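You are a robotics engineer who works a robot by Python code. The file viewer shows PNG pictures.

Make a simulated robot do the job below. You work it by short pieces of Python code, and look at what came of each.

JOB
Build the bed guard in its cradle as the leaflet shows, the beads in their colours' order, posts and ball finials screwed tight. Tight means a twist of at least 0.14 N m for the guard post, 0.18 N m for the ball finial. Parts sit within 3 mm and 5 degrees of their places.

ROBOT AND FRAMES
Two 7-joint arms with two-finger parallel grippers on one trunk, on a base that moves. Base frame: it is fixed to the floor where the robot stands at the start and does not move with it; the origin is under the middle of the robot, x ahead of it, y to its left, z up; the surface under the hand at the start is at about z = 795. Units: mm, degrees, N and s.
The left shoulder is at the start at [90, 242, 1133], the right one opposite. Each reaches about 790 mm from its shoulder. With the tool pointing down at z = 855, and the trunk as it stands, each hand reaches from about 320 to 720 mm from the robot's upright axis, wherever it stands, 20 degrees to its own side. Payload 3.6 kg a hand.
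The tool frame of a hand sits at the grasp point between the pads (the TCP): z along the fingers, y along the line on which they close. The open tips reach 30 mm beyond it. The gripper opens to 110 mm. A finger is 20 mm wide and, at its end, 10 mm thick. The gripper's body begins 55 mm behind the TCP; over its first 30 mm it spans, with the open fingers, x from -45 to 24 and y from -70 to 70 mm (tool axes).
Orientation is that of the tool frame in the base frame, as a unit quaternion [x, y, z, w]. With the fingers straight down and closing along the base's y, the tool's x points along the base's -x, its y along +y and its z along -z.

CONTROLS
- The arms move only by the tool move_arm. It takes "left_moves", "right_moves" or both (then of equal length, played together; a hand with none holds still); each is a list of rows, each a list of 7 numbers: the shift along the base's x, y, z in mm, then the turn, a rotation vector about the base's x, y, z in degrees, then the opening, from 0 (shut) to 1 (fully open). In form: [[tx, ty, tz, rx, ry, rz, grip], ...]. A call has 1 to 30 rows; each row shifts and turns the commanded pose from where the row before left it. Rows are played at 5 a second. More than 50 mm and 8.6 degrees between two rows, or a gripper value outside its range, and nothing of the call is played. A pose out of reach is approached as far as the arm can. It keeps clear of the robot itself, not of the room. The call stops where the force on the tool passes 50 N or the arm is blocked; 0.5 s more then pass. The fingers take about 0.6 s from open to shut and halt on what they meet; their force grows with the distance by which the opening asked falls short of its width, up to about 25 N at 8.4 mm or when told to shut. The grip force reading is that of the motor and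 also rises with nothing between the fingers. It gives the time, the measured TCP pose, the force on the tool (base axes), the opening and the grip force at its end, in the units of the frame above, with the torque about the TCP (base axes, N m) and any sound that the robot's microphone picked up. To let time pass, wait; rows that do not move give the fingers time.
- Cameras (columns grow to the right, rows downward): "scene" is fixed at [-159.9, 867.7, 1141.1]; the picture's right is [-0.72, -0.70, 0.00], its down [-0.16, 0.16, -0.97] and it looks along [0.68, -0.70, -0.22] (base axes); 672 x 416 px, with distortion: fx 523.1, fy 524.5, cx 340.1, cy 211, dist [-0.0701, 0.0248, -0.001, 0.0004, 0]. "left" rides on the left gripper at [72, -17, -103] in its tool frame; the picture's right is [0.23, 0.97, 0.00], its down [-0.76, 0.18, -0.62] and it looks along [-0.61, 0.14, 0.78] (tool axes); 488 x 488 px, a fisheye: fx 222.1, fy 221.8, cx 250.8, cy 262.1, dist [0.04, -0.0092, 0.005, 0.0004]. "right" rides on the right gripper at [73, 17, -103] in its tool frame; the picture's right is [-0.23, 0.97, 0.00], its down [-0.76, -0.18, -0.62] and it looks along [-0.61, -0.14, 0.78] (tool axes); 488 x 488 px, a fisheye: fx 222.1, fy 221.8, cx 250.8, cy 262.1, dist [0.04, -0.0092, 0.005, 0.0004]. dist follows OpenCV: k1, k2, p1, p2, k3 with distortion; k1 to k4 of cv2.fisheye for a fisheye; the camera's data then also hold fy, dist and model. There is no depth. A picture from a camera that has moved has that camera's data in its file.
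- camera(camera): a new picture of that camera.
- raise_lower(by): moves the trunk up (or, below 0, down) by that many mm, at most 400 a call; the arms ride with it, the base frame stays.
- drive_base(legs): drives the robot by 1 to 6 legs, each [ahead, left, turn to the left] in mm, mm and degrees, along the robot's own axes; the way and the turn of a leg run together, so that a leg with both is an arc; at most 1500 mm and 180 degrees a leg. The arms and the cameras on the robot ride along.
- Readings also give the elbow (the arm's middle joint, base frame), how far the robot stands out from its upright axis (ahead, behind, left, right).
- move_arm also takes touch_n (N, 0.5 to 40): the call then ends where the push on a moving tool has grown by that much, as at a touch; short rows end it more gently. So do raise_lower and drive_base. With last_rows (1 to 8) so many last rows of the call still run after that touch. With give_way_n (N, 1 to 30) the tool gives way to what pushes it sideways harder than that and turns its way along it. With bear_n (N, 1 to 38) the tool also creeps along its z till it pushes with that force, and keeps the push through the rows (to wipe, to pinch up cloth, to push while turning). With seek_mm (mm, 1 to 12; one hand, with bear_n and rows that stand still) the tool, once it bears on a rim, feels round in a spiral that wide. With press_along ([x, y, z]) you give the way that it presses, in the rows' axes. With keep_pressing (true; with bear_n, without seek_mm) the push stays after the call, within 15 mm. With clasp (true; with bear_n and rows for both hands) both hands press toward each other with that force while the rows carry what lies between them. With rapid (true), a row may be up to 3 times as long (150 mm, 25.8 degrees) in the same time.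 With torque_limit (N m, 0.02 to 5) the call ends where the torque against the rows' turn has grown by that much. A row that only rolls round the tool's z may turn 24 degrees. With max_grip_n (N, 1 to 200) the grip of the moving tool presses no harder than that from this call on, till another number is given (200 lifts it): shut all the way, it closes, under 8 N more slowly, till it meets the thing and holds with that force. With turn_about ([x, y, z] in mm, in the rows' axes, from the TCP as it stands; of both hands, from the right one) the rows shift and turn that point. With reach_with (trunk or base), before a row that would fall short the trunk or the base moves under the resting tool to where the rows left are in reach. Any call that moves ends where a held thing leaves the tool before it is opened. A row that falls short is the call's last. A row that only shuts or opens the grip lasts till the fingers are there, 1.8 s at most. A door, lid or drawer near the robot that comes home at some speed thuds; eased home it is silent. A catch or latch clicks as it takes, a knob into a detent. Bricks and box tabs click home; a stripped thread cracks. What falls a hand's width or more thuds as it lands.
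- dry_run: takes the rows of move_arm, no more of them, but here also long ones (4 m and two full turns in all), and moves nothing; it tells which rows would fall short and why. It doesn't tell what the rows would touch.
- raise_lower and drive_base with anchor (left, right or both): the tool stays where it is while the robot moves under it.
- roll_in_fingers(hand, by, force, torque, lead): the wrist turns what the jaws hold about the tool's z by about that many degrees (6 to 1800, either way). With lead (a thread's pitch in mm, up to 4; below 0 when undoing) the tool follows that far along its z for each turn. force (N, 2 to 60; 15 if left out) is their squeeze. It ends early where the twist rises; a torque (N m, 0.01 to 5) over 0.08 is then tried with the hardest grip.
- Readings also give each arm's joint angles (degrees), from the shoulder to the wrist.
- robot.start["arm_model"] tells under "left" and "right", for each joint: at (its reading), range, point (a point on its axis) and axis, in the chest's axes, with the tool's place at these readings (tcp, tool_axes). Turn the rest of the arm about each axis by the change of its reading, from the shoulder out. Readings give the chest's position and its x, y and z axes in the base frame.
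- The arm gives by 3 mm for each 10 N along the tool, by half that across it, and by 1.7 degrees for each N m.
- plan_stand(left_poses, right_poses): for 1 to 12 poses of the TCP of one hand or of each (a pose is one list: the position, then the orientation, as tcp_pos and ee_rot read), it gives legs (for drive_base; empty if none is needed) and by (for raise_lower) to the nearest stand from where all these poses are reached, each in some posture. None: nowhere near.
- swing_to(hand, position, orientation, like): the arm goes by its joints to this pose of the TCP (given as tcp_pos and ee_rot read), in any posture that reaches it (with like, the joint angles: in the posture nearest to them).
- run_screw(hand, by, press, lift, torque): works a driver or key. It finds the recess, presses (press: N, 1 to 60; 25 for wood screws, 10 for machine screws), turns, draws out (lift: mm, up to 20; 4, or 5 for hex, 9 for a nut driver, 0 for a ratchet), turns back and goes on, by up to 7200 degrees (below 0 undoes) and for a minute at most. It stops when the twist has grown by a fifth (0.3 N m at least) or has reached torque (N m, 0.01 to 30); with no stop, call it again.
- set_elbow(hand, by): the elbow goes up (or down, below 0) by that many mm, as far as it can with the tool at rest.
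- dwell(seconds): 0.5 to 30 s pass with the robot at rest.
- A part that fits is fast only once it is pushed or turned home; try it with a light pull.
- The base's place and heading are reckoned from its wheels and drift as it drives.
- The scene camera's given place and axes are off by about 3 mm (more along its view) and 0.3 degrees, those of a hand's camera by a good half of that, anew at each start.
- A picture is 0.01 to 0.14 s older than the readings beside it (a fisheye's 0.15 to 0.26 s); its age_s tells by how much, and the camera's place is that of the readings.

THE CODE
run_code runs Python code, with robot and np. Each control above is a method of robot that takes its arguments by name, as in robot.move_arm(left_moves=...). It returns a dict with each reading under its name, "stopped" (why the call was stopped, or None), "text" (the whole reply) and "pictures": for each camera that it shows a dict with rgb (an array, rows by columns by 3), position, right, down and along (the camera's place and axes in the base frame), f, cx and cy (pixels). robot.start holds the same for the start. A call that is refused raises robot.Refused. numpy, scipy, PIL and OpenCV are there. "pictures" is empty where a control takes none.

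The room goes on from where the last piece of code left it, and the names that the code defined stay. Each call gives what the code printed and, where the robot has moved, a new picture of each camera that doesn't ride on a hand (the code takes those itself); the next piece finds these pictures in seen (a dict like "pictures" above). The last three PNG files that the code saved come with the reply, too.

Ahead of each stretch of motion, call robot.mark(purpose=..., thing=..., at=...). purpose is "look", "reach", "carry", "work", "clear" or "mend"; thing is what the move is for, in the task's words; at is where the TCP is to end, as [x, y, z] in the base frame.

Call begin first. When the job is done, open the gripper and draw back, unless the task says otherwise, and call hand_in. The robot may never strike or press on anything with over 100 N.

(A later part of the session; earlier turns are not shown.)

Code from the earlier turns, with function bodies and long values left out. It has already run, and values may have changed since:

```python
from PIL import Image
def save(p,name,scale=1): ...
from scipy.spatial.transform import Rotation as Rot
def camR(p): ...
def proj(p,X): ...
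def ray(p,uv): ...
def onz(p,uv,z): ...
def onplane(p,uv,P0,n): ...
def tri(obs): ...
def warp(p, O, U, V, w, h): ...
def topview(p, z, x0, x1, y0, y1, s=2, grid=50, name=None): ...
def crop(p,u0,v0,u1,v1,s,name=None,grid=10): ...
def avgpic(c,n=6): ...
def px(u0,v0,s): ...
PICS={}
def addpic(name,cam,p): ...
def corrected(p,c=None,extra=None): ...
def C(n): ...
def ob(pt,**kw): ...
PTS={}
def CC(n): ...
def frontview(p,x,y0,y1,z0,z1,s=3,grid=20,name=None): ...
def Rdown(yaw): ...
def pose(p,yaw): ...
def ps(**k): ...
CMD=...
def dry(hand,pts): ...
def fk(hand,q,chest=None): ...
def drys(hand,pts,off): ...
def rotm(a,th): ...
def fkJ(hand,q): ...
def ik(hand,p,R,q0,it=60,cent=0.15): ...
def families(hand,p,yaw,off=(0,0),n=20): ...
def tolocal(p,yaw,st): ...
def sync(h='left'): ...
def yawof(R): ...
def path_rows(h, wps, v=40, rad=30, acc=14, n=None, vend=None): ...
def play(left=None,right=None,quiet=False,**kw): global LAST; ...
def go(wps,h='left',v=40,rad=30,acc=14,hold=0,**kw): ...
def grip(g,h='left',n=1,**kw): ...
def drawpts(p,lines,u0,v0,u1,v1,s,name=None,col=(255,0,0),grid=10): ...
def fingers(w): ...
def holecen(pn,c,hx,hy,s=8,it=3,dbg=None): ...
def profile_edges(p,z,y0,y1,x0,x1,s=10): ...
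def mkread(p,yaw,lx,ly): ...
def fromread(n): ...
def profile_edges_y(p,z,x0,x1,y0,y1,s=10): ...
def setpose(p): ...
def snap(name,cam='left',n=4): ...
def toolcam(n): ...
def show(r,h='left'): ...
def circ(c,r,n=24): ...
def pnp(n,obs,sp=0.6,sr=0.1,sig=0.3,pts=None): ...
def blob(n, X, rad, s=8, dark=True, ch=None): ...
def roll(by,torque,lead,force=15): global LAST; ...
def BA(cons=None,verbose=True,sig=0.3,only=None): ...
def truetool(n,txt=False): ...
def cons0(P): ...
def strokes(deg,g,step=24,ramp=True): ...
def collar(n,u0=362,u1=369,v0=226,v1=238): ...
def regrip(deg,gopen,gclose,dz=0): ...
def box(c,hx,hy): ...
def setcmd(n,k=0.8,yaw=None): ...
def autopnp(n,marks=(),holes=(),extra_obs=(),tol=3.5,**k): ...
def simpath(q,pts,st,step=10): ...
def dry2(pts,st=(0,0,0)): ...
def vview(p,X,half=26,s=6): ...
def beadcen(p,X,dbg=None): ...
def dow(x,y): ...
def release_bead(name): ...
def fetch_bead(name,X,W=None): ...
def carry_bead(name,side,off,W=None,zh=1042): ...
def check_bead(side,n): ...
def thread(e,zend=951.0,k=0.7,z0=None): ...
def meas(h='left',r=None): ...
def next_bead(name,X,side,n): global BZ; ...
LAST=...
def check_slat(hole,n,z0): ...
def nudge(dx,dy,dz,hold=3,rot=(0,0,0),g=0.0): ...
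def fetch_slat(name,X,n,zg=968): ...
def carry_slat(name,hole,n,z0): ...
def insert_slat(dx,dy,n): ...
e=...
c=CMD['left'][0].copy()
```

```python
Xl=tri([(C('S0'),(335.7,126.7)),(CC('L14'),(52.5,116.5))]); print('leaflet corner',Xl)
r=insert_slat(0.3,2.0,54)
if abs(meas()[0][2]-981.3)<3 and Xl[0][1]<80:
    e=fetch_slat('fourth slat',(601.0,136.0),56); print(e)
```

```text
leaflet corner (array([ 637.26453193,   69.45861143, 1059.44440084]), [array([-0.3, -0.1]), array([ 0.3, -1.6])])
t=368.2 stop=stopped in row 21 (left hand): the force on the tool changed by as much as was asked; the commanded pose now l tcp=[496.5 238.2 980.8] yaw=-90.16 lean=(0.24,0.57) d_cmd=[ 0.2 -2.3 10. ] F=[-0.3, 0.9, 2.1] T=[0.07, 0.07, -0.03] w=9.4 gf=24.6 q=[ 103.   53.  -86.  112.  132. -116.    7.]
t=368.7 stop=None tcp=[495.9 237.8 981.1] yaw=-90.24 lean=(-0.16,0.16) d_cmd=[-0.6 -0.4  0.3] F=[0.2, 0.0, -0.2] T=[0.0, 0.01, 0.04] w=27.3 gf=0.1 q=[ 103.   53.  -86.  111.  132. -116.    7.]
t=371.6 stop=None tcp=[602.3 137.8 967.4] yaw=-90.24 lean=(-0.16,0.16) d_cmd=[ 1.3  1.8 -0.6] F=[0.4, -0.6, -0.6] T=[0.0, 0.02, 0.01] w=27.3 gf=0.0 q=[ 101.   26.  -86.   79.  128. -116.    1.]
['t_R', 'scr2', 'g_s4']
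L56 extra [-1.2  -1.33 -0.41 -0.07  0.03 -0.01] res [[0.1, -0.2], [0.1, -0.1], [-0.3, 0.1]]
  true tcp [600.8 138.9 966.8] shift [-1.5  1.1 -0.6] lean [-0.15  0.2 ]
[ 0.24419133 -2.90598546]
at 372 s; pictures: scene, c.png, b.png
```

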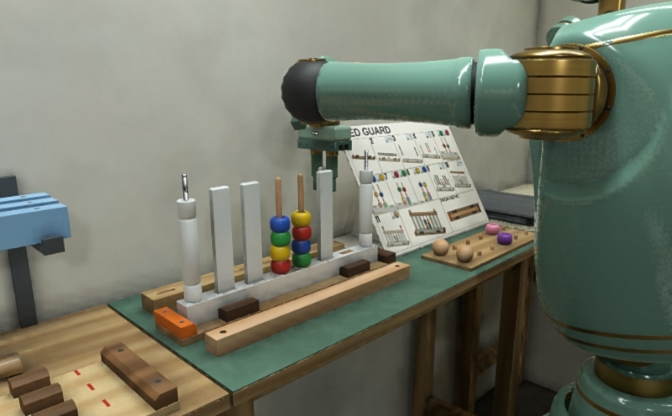

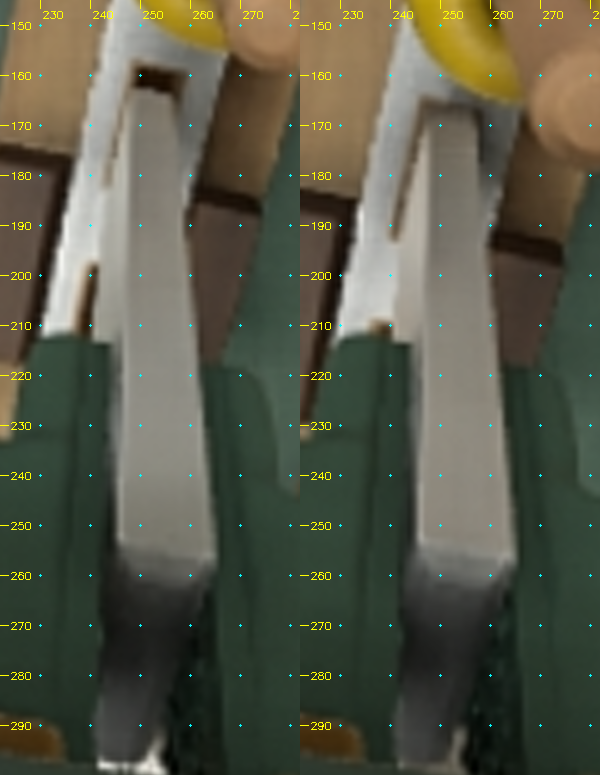

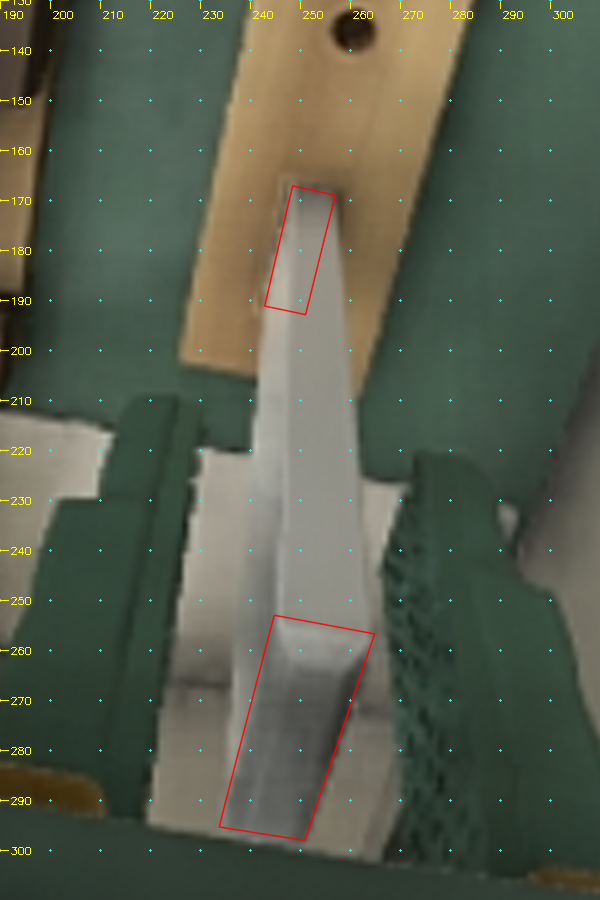

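```python
r=grip(0.0,n=2)
CMD['left'][0]=CMD['left'][0]*.5+truetool('L56')[0]*.5-np.array([0,2.9,0])   # track the slat's axis
carry_slat('fourth slat','g_s4',57,967.0)
```

```text
t=372.4 stop=None tcp=[602.8 137.8 967.1] yaw=-89.76 lean=(-0.08,0.24) d_cmd=[ 1.8  1.8 -0.9] F=[0.7, 0.2, 0.3] T=[0.04, -0.03, -0.01] w=9.5 gf=24.7 q=[ 101.   26.  -86.   79.  128. -116.    1.]
t=374.9 stop=None tcp=[ 495.2  186.5 1014.1] yaw=-89.76 lean=(-0.16,0.16) d_cmd=[-0.6  3.   0.1] F=[0.1, -1.0, -1.1] T=[-0.01, -0.01, -0.01] w=9.5 gf=24.9 q=[ 110.   44.  -88.  109.  138. -117.   15.]
['t_R']
L57 extra [ 0.75  0.26  0.31  0.02 -0.05 -0.01] res [[0.1, 0.1]]
  true tcp [ 496.1  186.3 1014. ] shift [ 0.9 -0.2 -0.1] lean [-0.12  0.08]
at 375 s; pictures: scene, a.png
```

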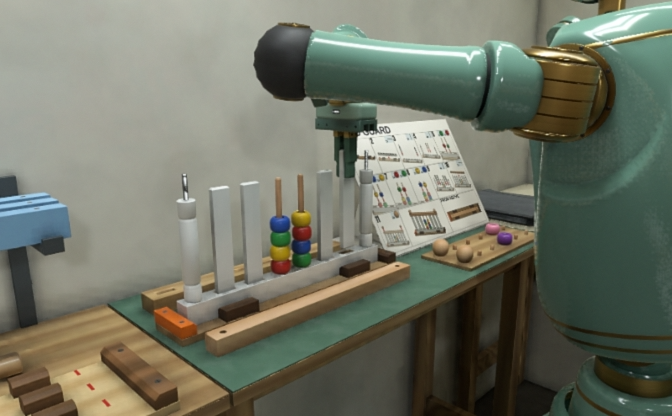

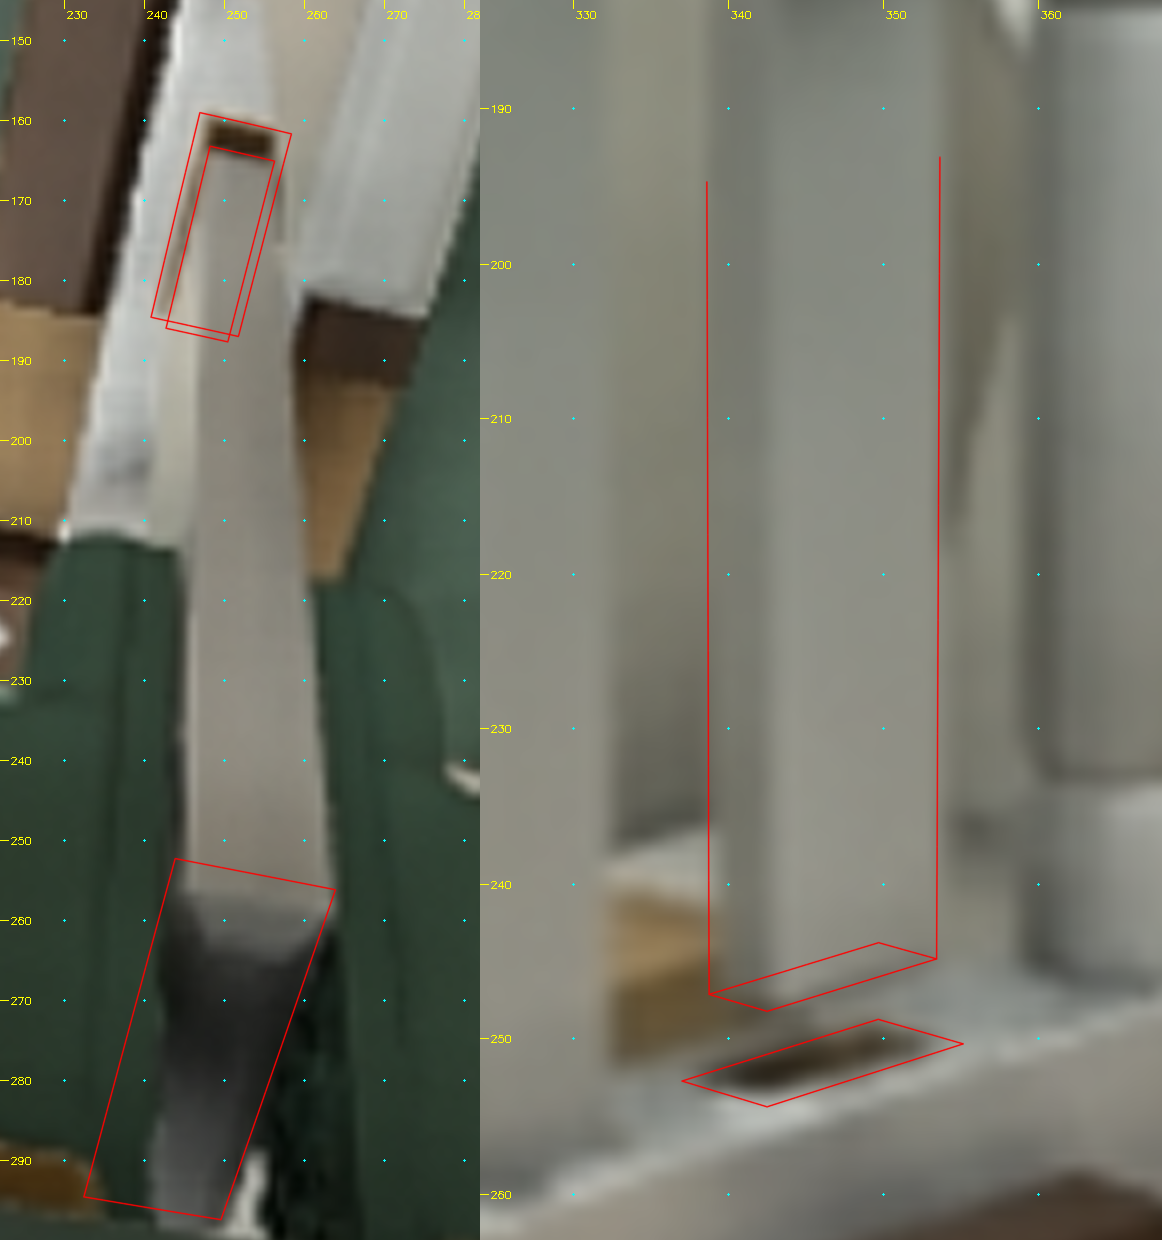

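```python
r=insert_slat(0.0,0.6,57)
if abs(meas()[0][2]-981)<3:
    robot.mark(purpose='clear',thing='fourth slat',at=[496,186,1045])
    a=meas()[0]; r=grip(0.25); b,R=meas()
    CMD['left']=[(a+2*b)/3,Rot.from_rotvec(.5*(R*Rdown(-90).inv()).as_rotvec())*Rdown(-90)]
    x,y,_=CMD['left'][0]
    robot.mark(purpose='reach',thing='top rail',at=[402,324,829])
    r=go([((x,y,1050),-90,0.25),((410,290,1040),-90,0.45),((400,324,975),-90,0.56),((401,324,915),-90,0.56)],rad=[16,40,30],v=42,hold=3)
    p=snap('L59'); s=snap('S159','scene'); save(p,'a.png',2.5); crop(s,160,130,400,320,6,'b.png',grid=0)
```

```text
t=379.7 stop=stopped in row 21 (left hand): the force on the tool changed by as much as was asked; the commanded pose now l tcp=[497.2 186.7 982.5] yaw=-89.84 lean=(0.08,0.08) d_cmd=[ 1.4  2.6 12. ] F=[0.9, 0.2, 2.8] T=[-0.03, -0.12, -0.02] w=9.5 gf=24.7 q=[ 105.   45.  -88.  111.  132. -114.   13.]
t=380.4 stop=None tcp=[495.3 187.  980.4] yaw=-89.84 lean=(-0.08,0.08) d_cmd=[-1.9  0.3 -2.1] F=[0.4, 0.5, 0.0] T=[0.01, 0.01, 0.01] w=27.2 gf=0.0 q=[ 105.   45.  -89.  111.  132. -114.   13.]
t=383.3 stop=None tcp=[401.3 322.6 917. ] yaw=-90.08 lean=(-0.08,0.08) d_cmd=[ 0.3 -1.4  2. ] F=[0.5, -0.7, 0.8] T=[0.01, -0.01, 0.0] w=61.8 gf=0.0 q=[  96.   78.  -91.  130.  118. -104.   -5.]
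at 383 s; pictures: scene, c.png, a.png, b.png
```

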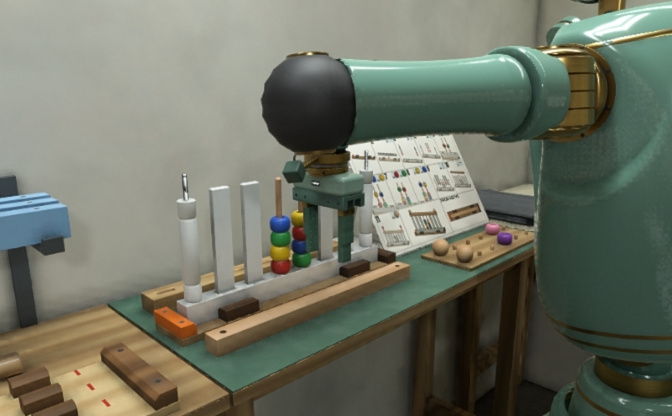

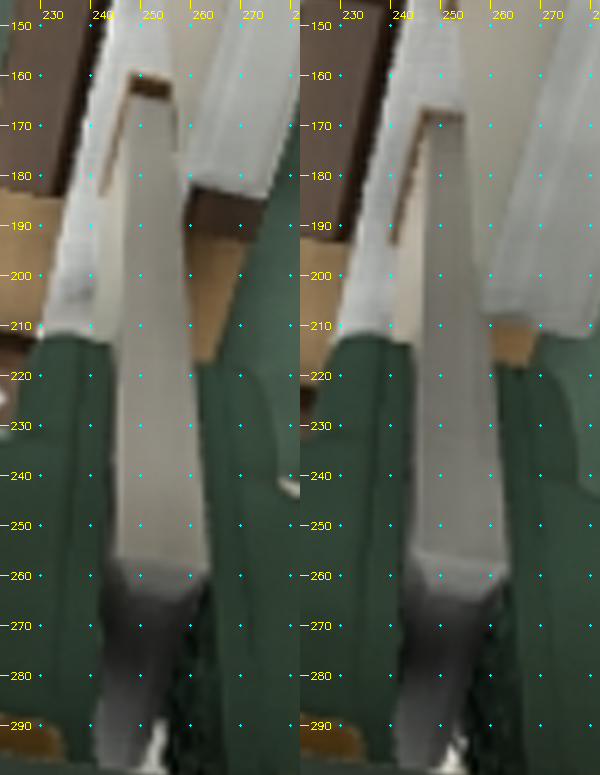

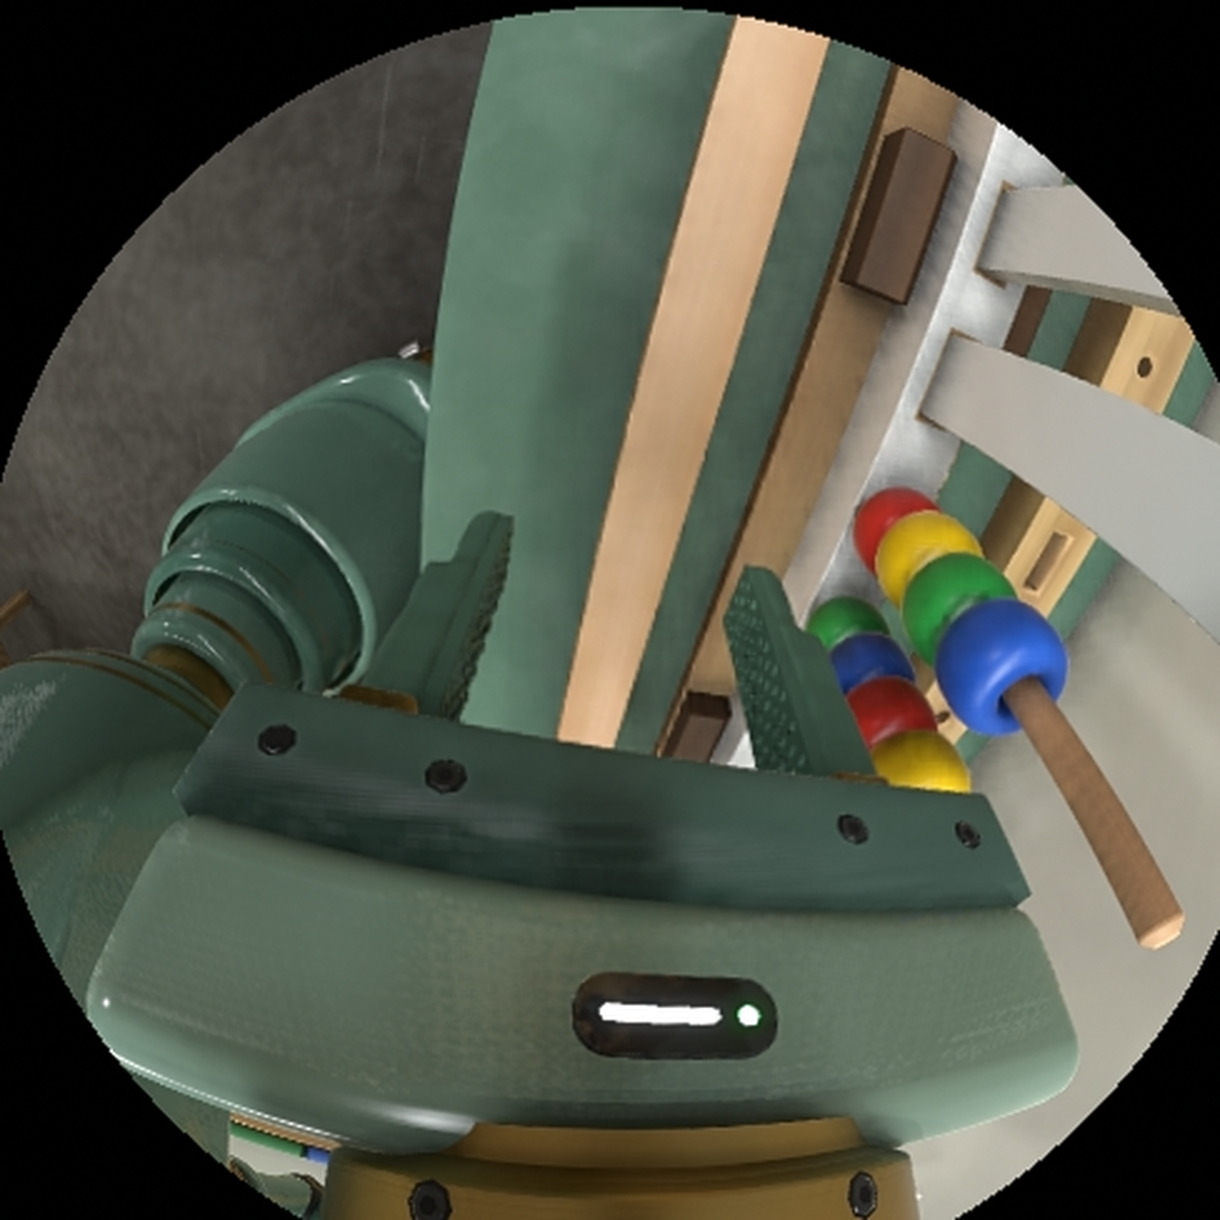

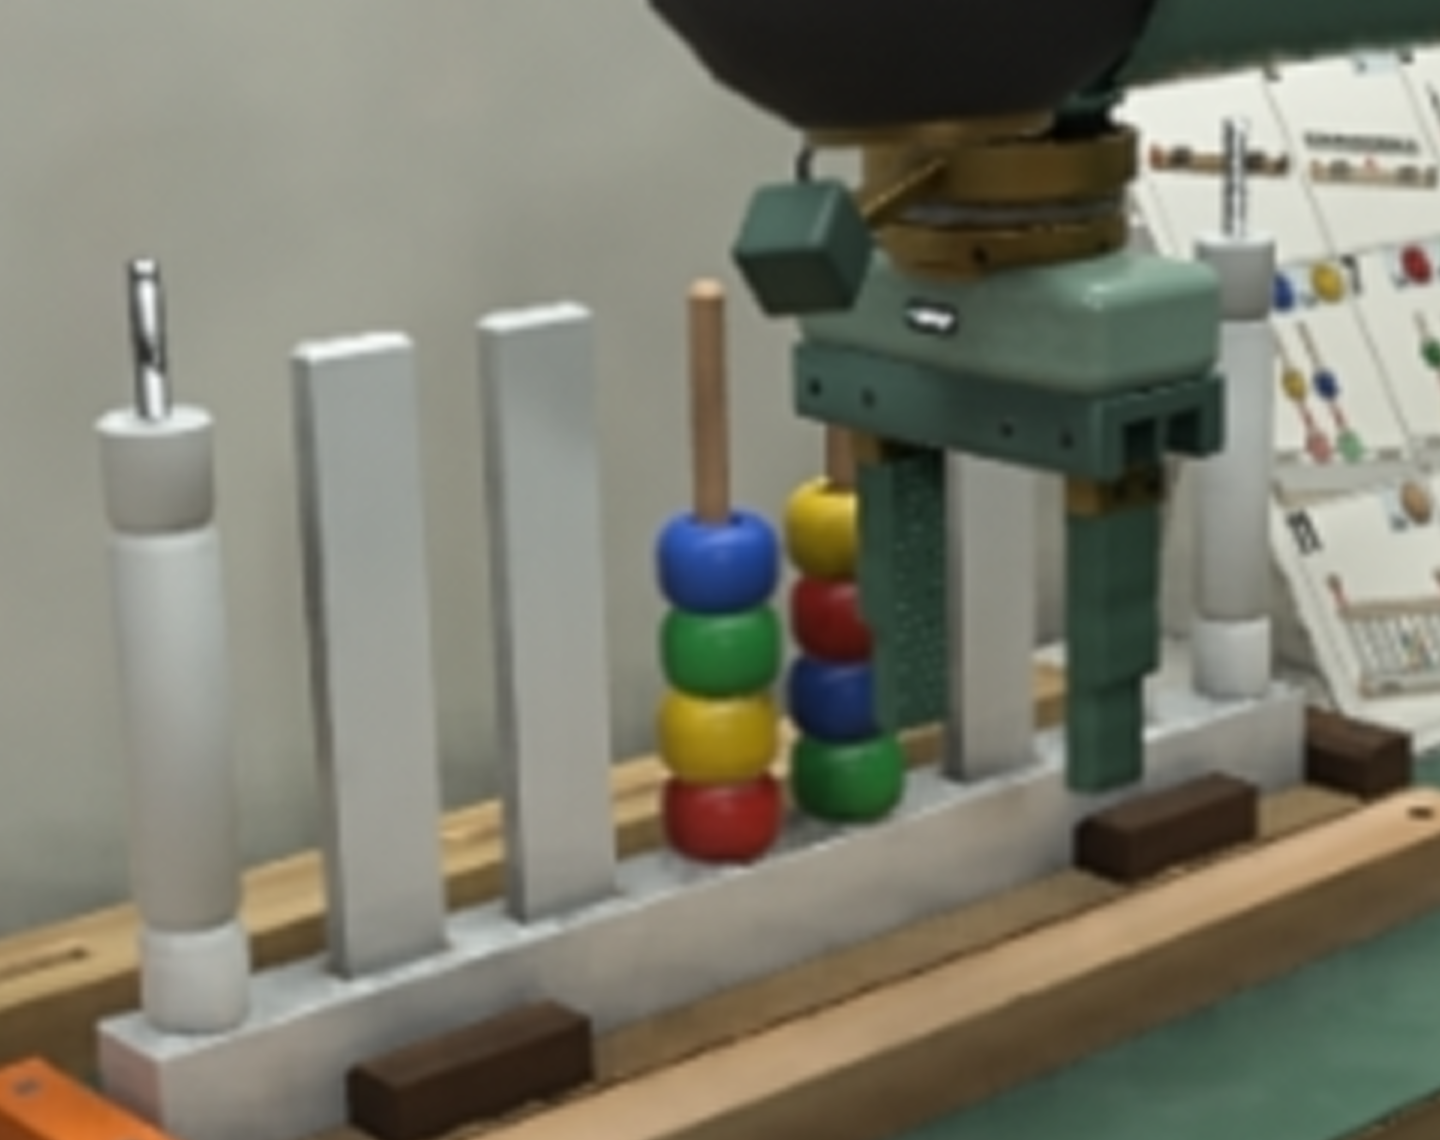

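```python
print(profile_edges(C('L59'),819.3,330,420,390,435),PTS['c_a'],PTS['c_c'])
drawpts(C('L59'),[[PTS['c_a']],[PTS['c_c']],box((495.9,397.9,839.1),7.2,17.3),box((496.1,453,839.1),7.2,17.3)],325,40,425,185,8,'a.png')
```

```text
[397.06, 427.0] [458.18132289 477.26060281 806.57827023] [458.42703158 418.34124204 806.60765583]
at 383 s; pictures: a.png
```

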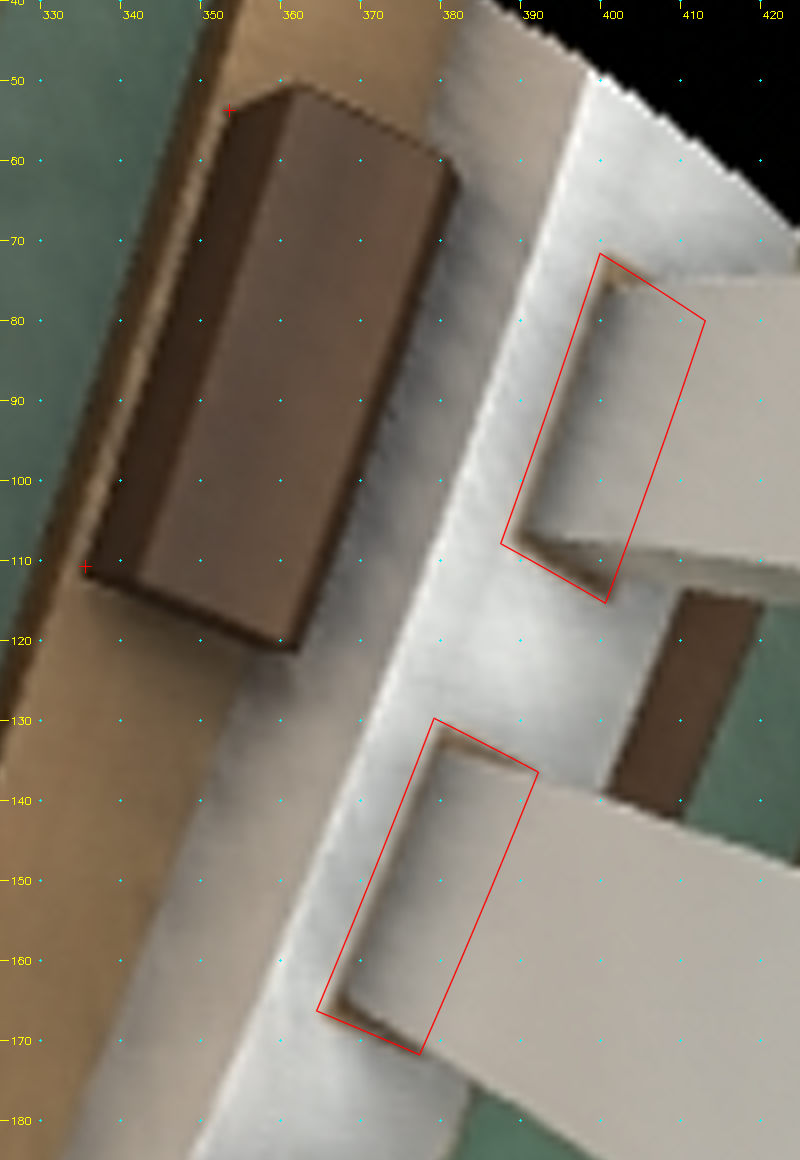

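```python
CMD['left'][0]=np.array([401.3,323.2,916.0])
r=go([((403,324,880),-90),((403,324,830),-90)],v=22,acc=10,hold=2)
p=snap('L60'); print(profile_edges(C('L60'),819.3,340,420,390,435))
if not r['stopped']:
    r=play(left=[[0,0,0,0,0,0,g] for g in(0.44,0.33,0.22,0.0,0.0)])
    p=snap('L61'); s=snap('S161','scene'); print(profile_edges(C('L61'),819.3,340,370,380,435),profile_edges(C('L61'),819.3,420,450,380,435))
    drawpts(C('L61'),[[PTS['c_a']],[PTS['c_c']],box((495.9,397.9,839.1),7.2,17.3),box((496.1,453,839.1),7.2,17.3)],200,0,488,300,4,'a.png')
    print([np.round(onz(C('S161'),blob('S161',np.array(PTS[k])-[9.3,0,0],9),819.25),1) for k in('t_L','t_R')],[np.round(onz(C('S159'),blob('S159',PTS[k],9),819.25),1) for k in('t_L','t_R')])
```

```text
t=385.2 stop=None tcp=[403.8 325.2 829.9] yaw=-90.16 lean=(-0.16,0.16) d_cmd=[ 0.8  1.2 -0.1] F=[-0.3, 0.1, 0.5] T=[0.01, 0.01, 0.0] w=61.8 gf=0.1 q=[ 83.  74. -95. 126. 100. -90. -11.]
[396.93, 398.82, 429.03]
t=387.2 stop=None tcp=[404.3 325.1 829.5] yaw=-90.16 lean=(-0.24,0.08) d_cmd=[ 1.3  1.1 -0.5] F=[-0.8, -1.0, -0.7] T=[0.11, -0.01, 0.02] w=29.9 gf=24.6 q=[ 83.  74. -95. 125. 100. -90. -11.]
[389.23, 419.56] [389.67, 419.79]
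[array([403.8, 513.8, 819.2]), array([402.1, 134. , 819.2])] [array([412.5, 513.6, 819.2]), array([412. , 134.6, 819.2])]
at 387 s; pictures: scene, a.png
```

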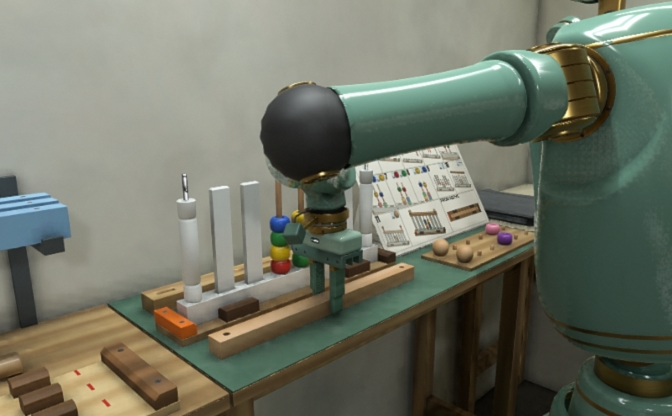

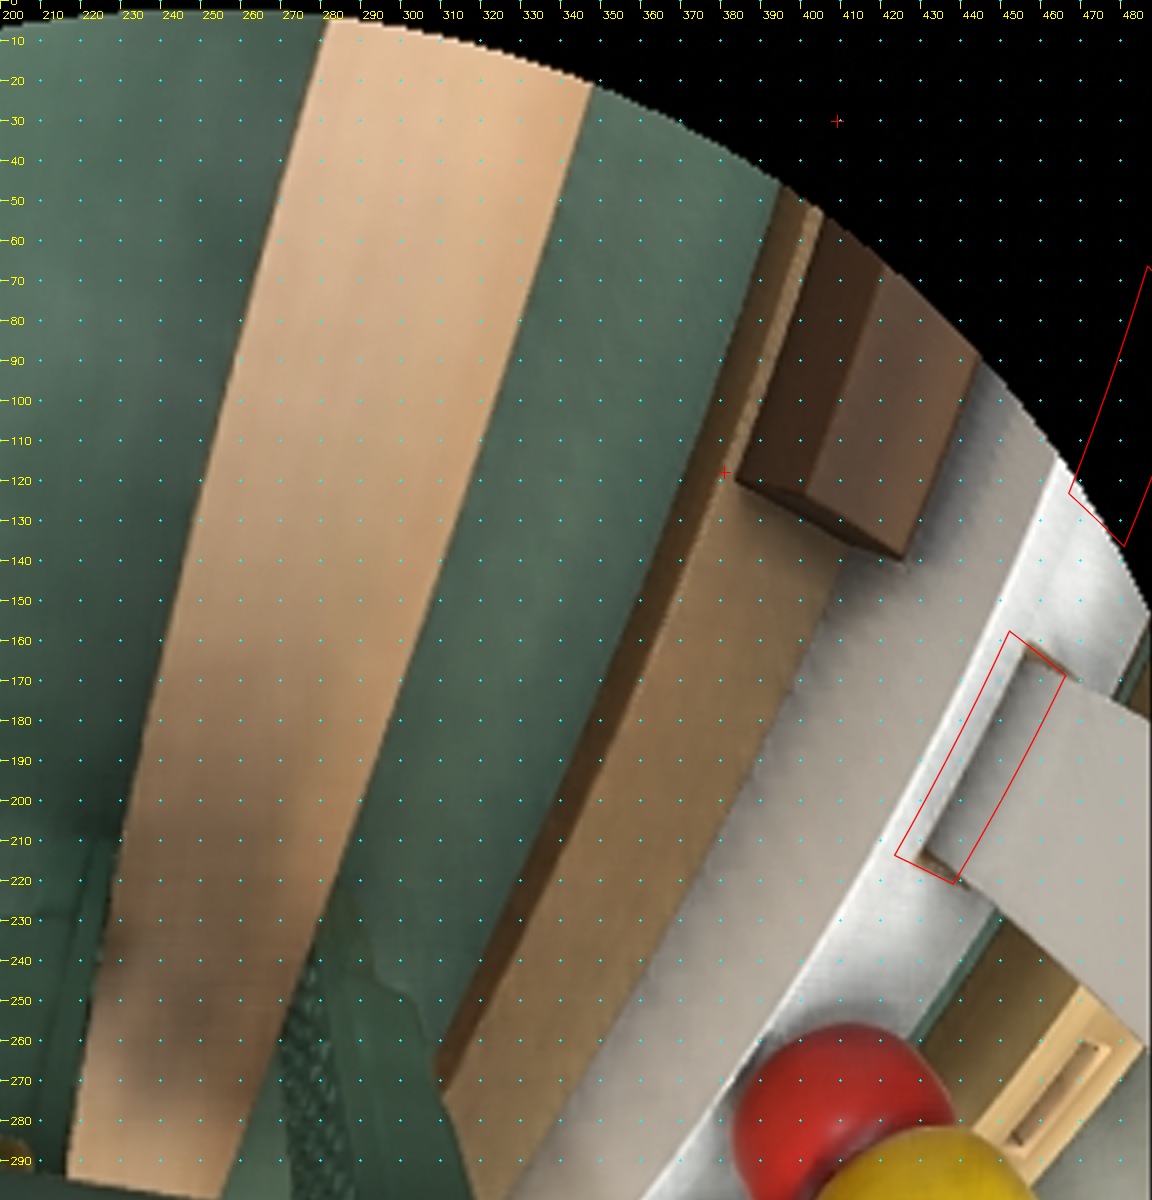

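```python
pnp('L61',[('c_c',(383.4,120.0)),((495.9-7.2,397.9+17.3,839.1),(456.7,160.0)),((495.9-7.2,397.9-17.3,839.1),(428.3,215.6))],sp=1.5,sr=.1,sig=.5)
tT,RT=truetool('L61')
def top_lines():
    ls=[]
    for y,x in((508.0,496.4),(128.5,495.5)): ls+=[circ((x,y,1027),3.7),circ((x,y,989.3),12.5)]
    for k in('g_s1','g_s2','g_s3','g_s4'): ls.append(box((PTS[k][0],PTS[k][1],998),4.9,14.9))
    for k in('g_dowL','g_dowR'): ls.append(circ((PTS[k][0],PTS[k][1],998),4.7))
    return ls
a=drawpts(C('S159'),top_lines(),170,165,290,215,13); b=drawpts(C('S145'),top_lines(),265,140,385,190,13)
Image.fromarray(np.vstack([a,b])).save('a.png')
```

```text
L61 extra [-1.63 -1.34  1.2  -0.04  0.03 -0.02] res [[1.5, -0.5], [-0.3, -0.1], [-1.0, 0.4]]
  true tcp [402.6 325.1 827.7] shift [-1.7 -0.  -1.8] lean [-0.28  0.05]
at 387 s; pictures: a.png
```

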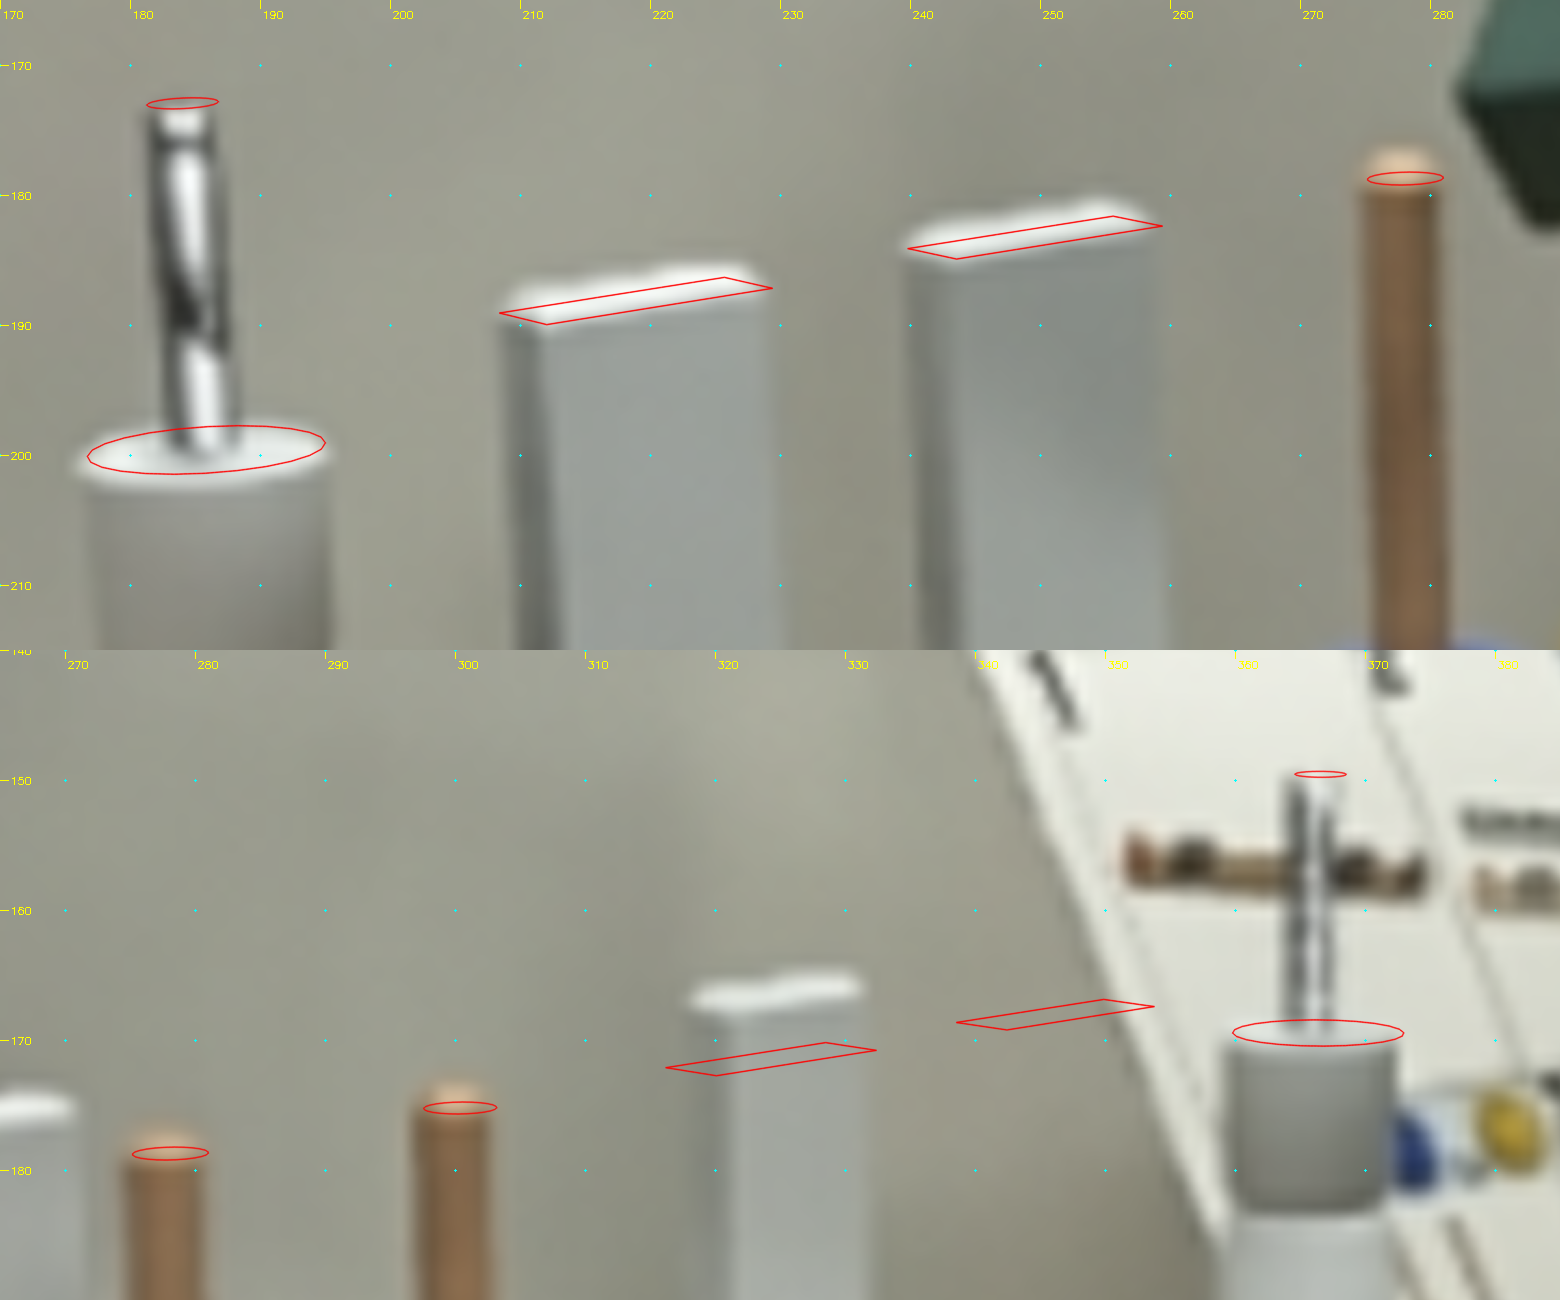

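```python
CMD['left']=[np.array([402.9,324.7,829.2]),Rot.from_rotvec(np.radians([0.05,0.15,-0.15]))*Rdown(-90)]
robot.mark(purpose='carry',thing='top rail',at=[496.3,319.8,1022.5])
r=go([((402,324,1082),-90.05),((496.3,319.8,1082),-90.05),((496.3,319.8,1069),-90.05)],rad=[35,11],v=36,acc=10,hold=4)
p=snap('L62'); s=snap('S162','scene'); save(p,'a.png',2)
def rail_lines(zb,cx=496.35,cy=318.6):
    ls=[box((cx,cy,zb),15,210),box((cx,cy,zb+24),15,210)]
    for a in(-15,15):
        for b in(-210,210): ls.append([(cx+a,cy+b,zb),(cx+a,cy+b,zb+24)])
    return ls
def railview(sn,zb,name='b.png'):
    ls=[np.vstack([np.linspace(a,b,6) for a,b in zip(np.array(l)[:-1],np.array(l)[1:])]) for l in rail_lines(zb)]
    u,v=map(int,proj(C(sn),(496,508,zb))); a=drawpts(C(sn),ls,u-25,v-28,u+25,v+22,15)
    u,v=map(int,proj(C(sn),(496,128,zb))); b=drawpts(C(sn),ls,u-25,v-28,u+25,v+22,15)
    Image.fromarray(np.hstack([a,b])).save(name)
railview('S162',meas()[0][2]-33.2)
```

```text
t=390.9 stop=None tcp=[ 497.8  320.5 1068.7] yaw=-90.16 lean=(0.00,0.16) d_cmd=[ 1.5  0.7 -0.3] F=[-0.7, 0.6, -1.2] T=[0.01, -0.04, 0.01] w=29.9 gf=24.4 q=[ 113.   61.  -83.  104.  149. -133.    4.]
at 391 s; pictures: scene, a.png, b.png
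```

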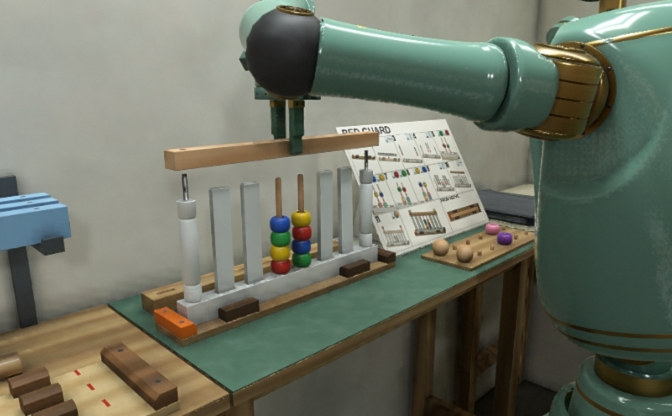

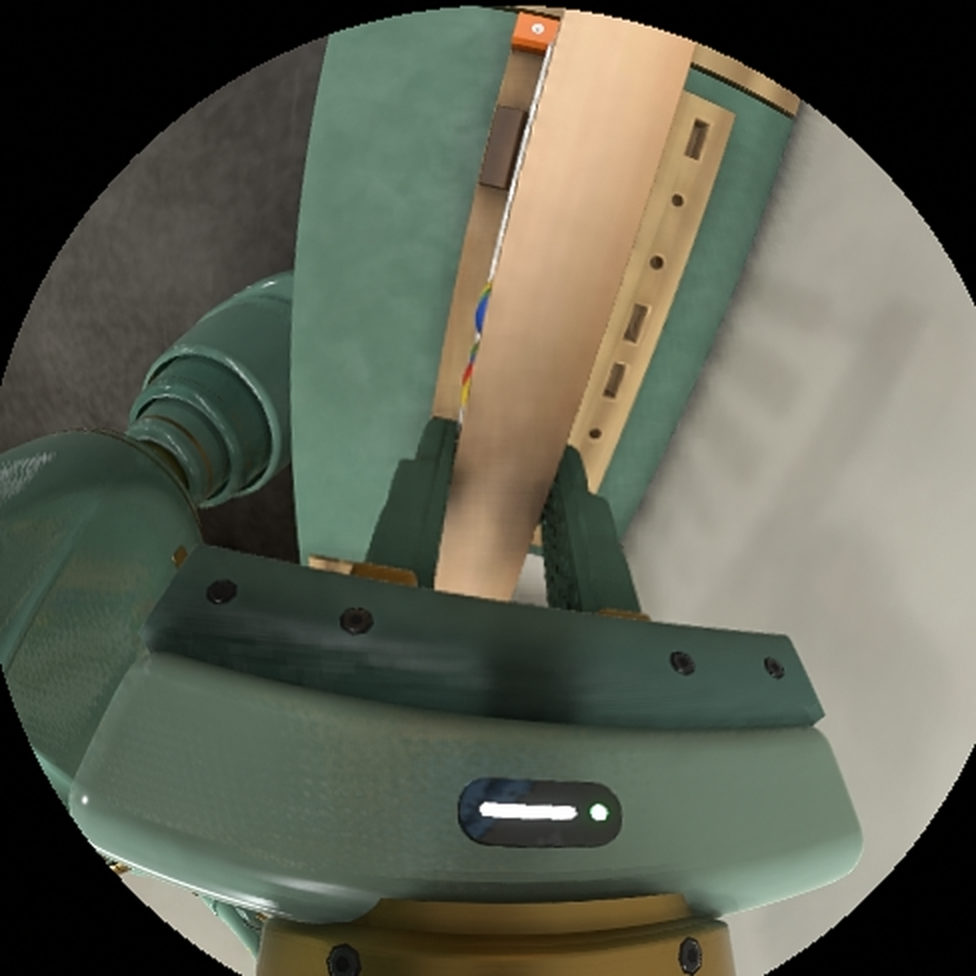

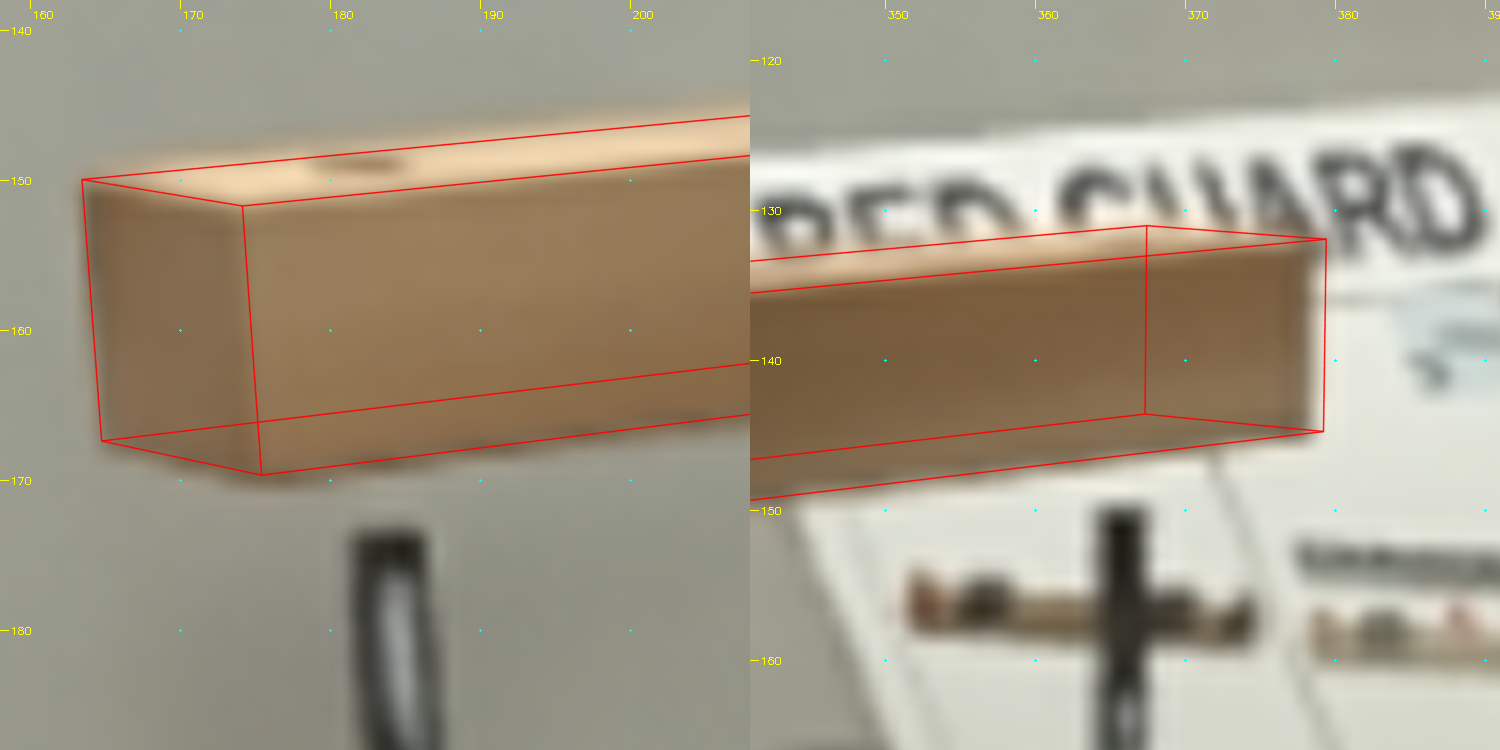

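```python
for n in('L59','L62'):
    print(n,'cradle edge',profile_edges(C(n),806.6,340,410,450,462),profile_edges(C(n),806.6,485,520,450,462),'white',profile_edges(C(n),839.1,400,470,476,486))
zt=meas()[0][2]-9.2
print('top',profile_edges(C('L62'),zt,335,360,475,520),profile_edges(C('L62'),zt,410,440,475,520))
PTS['rk1']=np.array([601.8,447.3,819.6]);PTS['rk2']=np.array([601.7,395.4,819.6]);PTS['rk3']=np.array([601.4,239.5,819.6])
for k in('rk1','rk2','rk3','oscr1'): print(k,np.round(onz(C('L62'),blob('L62',PTS[k],8),PTS[k][2])-PTS[k],1))
autopnp('L62',('rk1','rk2','rk3','oscr1'),sp=1,sr=.1); print(truetool('L62',True))
print('top',profile_edges(CC('L62'),zt,335,360,475,520),profile_edges(CC('L62'),zt,410,440,475,520))
```

```text
L59 cradle edge [452.61, 456.01] [452.43, 456.0] white [476.73, 481.58, 482.91, 485.17]
L62 cradle edge [457.38] [456.99] white [477.71, 481.8, 484.29]
top [480.99, 483.1, 512.99, 518.0] [481.87, 483.0, 512.84, 515.16, 518.09, 519.47]
rk1 [0.1 2.1 0. ]
rk2 [0.2 1.9 0. ]
rk3 [-0.   2.4  0. ]
oscr1 [0.7 1.2 0. ]
['rk1', 'rk2', 'rk3', 'oscr1']
L62 extra [-0.68  1.56  0.05  0.06  0.03  0.02] res [[-0.0, 0.3], [-0.0, 0.0], [0.1, 0.1], [-0.1, -0.2]]
  true tcp [ 497.4  319.  1069.7] shift [-0.4 -1.5  1. ] lean [0.02 0.05]
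tcp [ 497.4  319.  1069.7] shift [-0.4 -1.5  1. ] turn [-0.07  0.02 -0.01]
top [481.65, 512.83, 514.54, 517.95] [481.45, 482.61, 512.7, 514.96, 517.93, 519.47]
at 391 s; pictures: none, as the robot has not moved
```

```python
r=play(left=[[-0.6,0.2,-2,0,0,0.05,0],[-0.3,0.1,-2,0,0,0,0]]+[[0,0,-2,0,0,0,0]]*6+[[0,0,-3,0,0,0,0]]*5+[[0,0,-1.5,0,0,0,0]]*14,touch_n=10)
s=snap('S163','scene'); crop(s,155,130,395,230,6.5,'a.png',grid=0); railview('S163',meas()[0][2]-33.2)
```

```text
t=396.8 stop=stopped in row 27 (left hand): the force on the tool changed by as much as was asked; the commanded pose now l tcp=[ 496.   320.9 1024.1] yaw=-90.16 lean=(0.16,0.16) d_cmd=[0.6 0.8 7.1] F=[-0.3, -0.4, 0.0] T=[-0.01, 0.02, -0.01] w=29.9 gf=24.5 q=[ 105.   62.  -81.  107.  140. -126.   -0.]
at 397 s; pictures: scene, a.png, b.png
```

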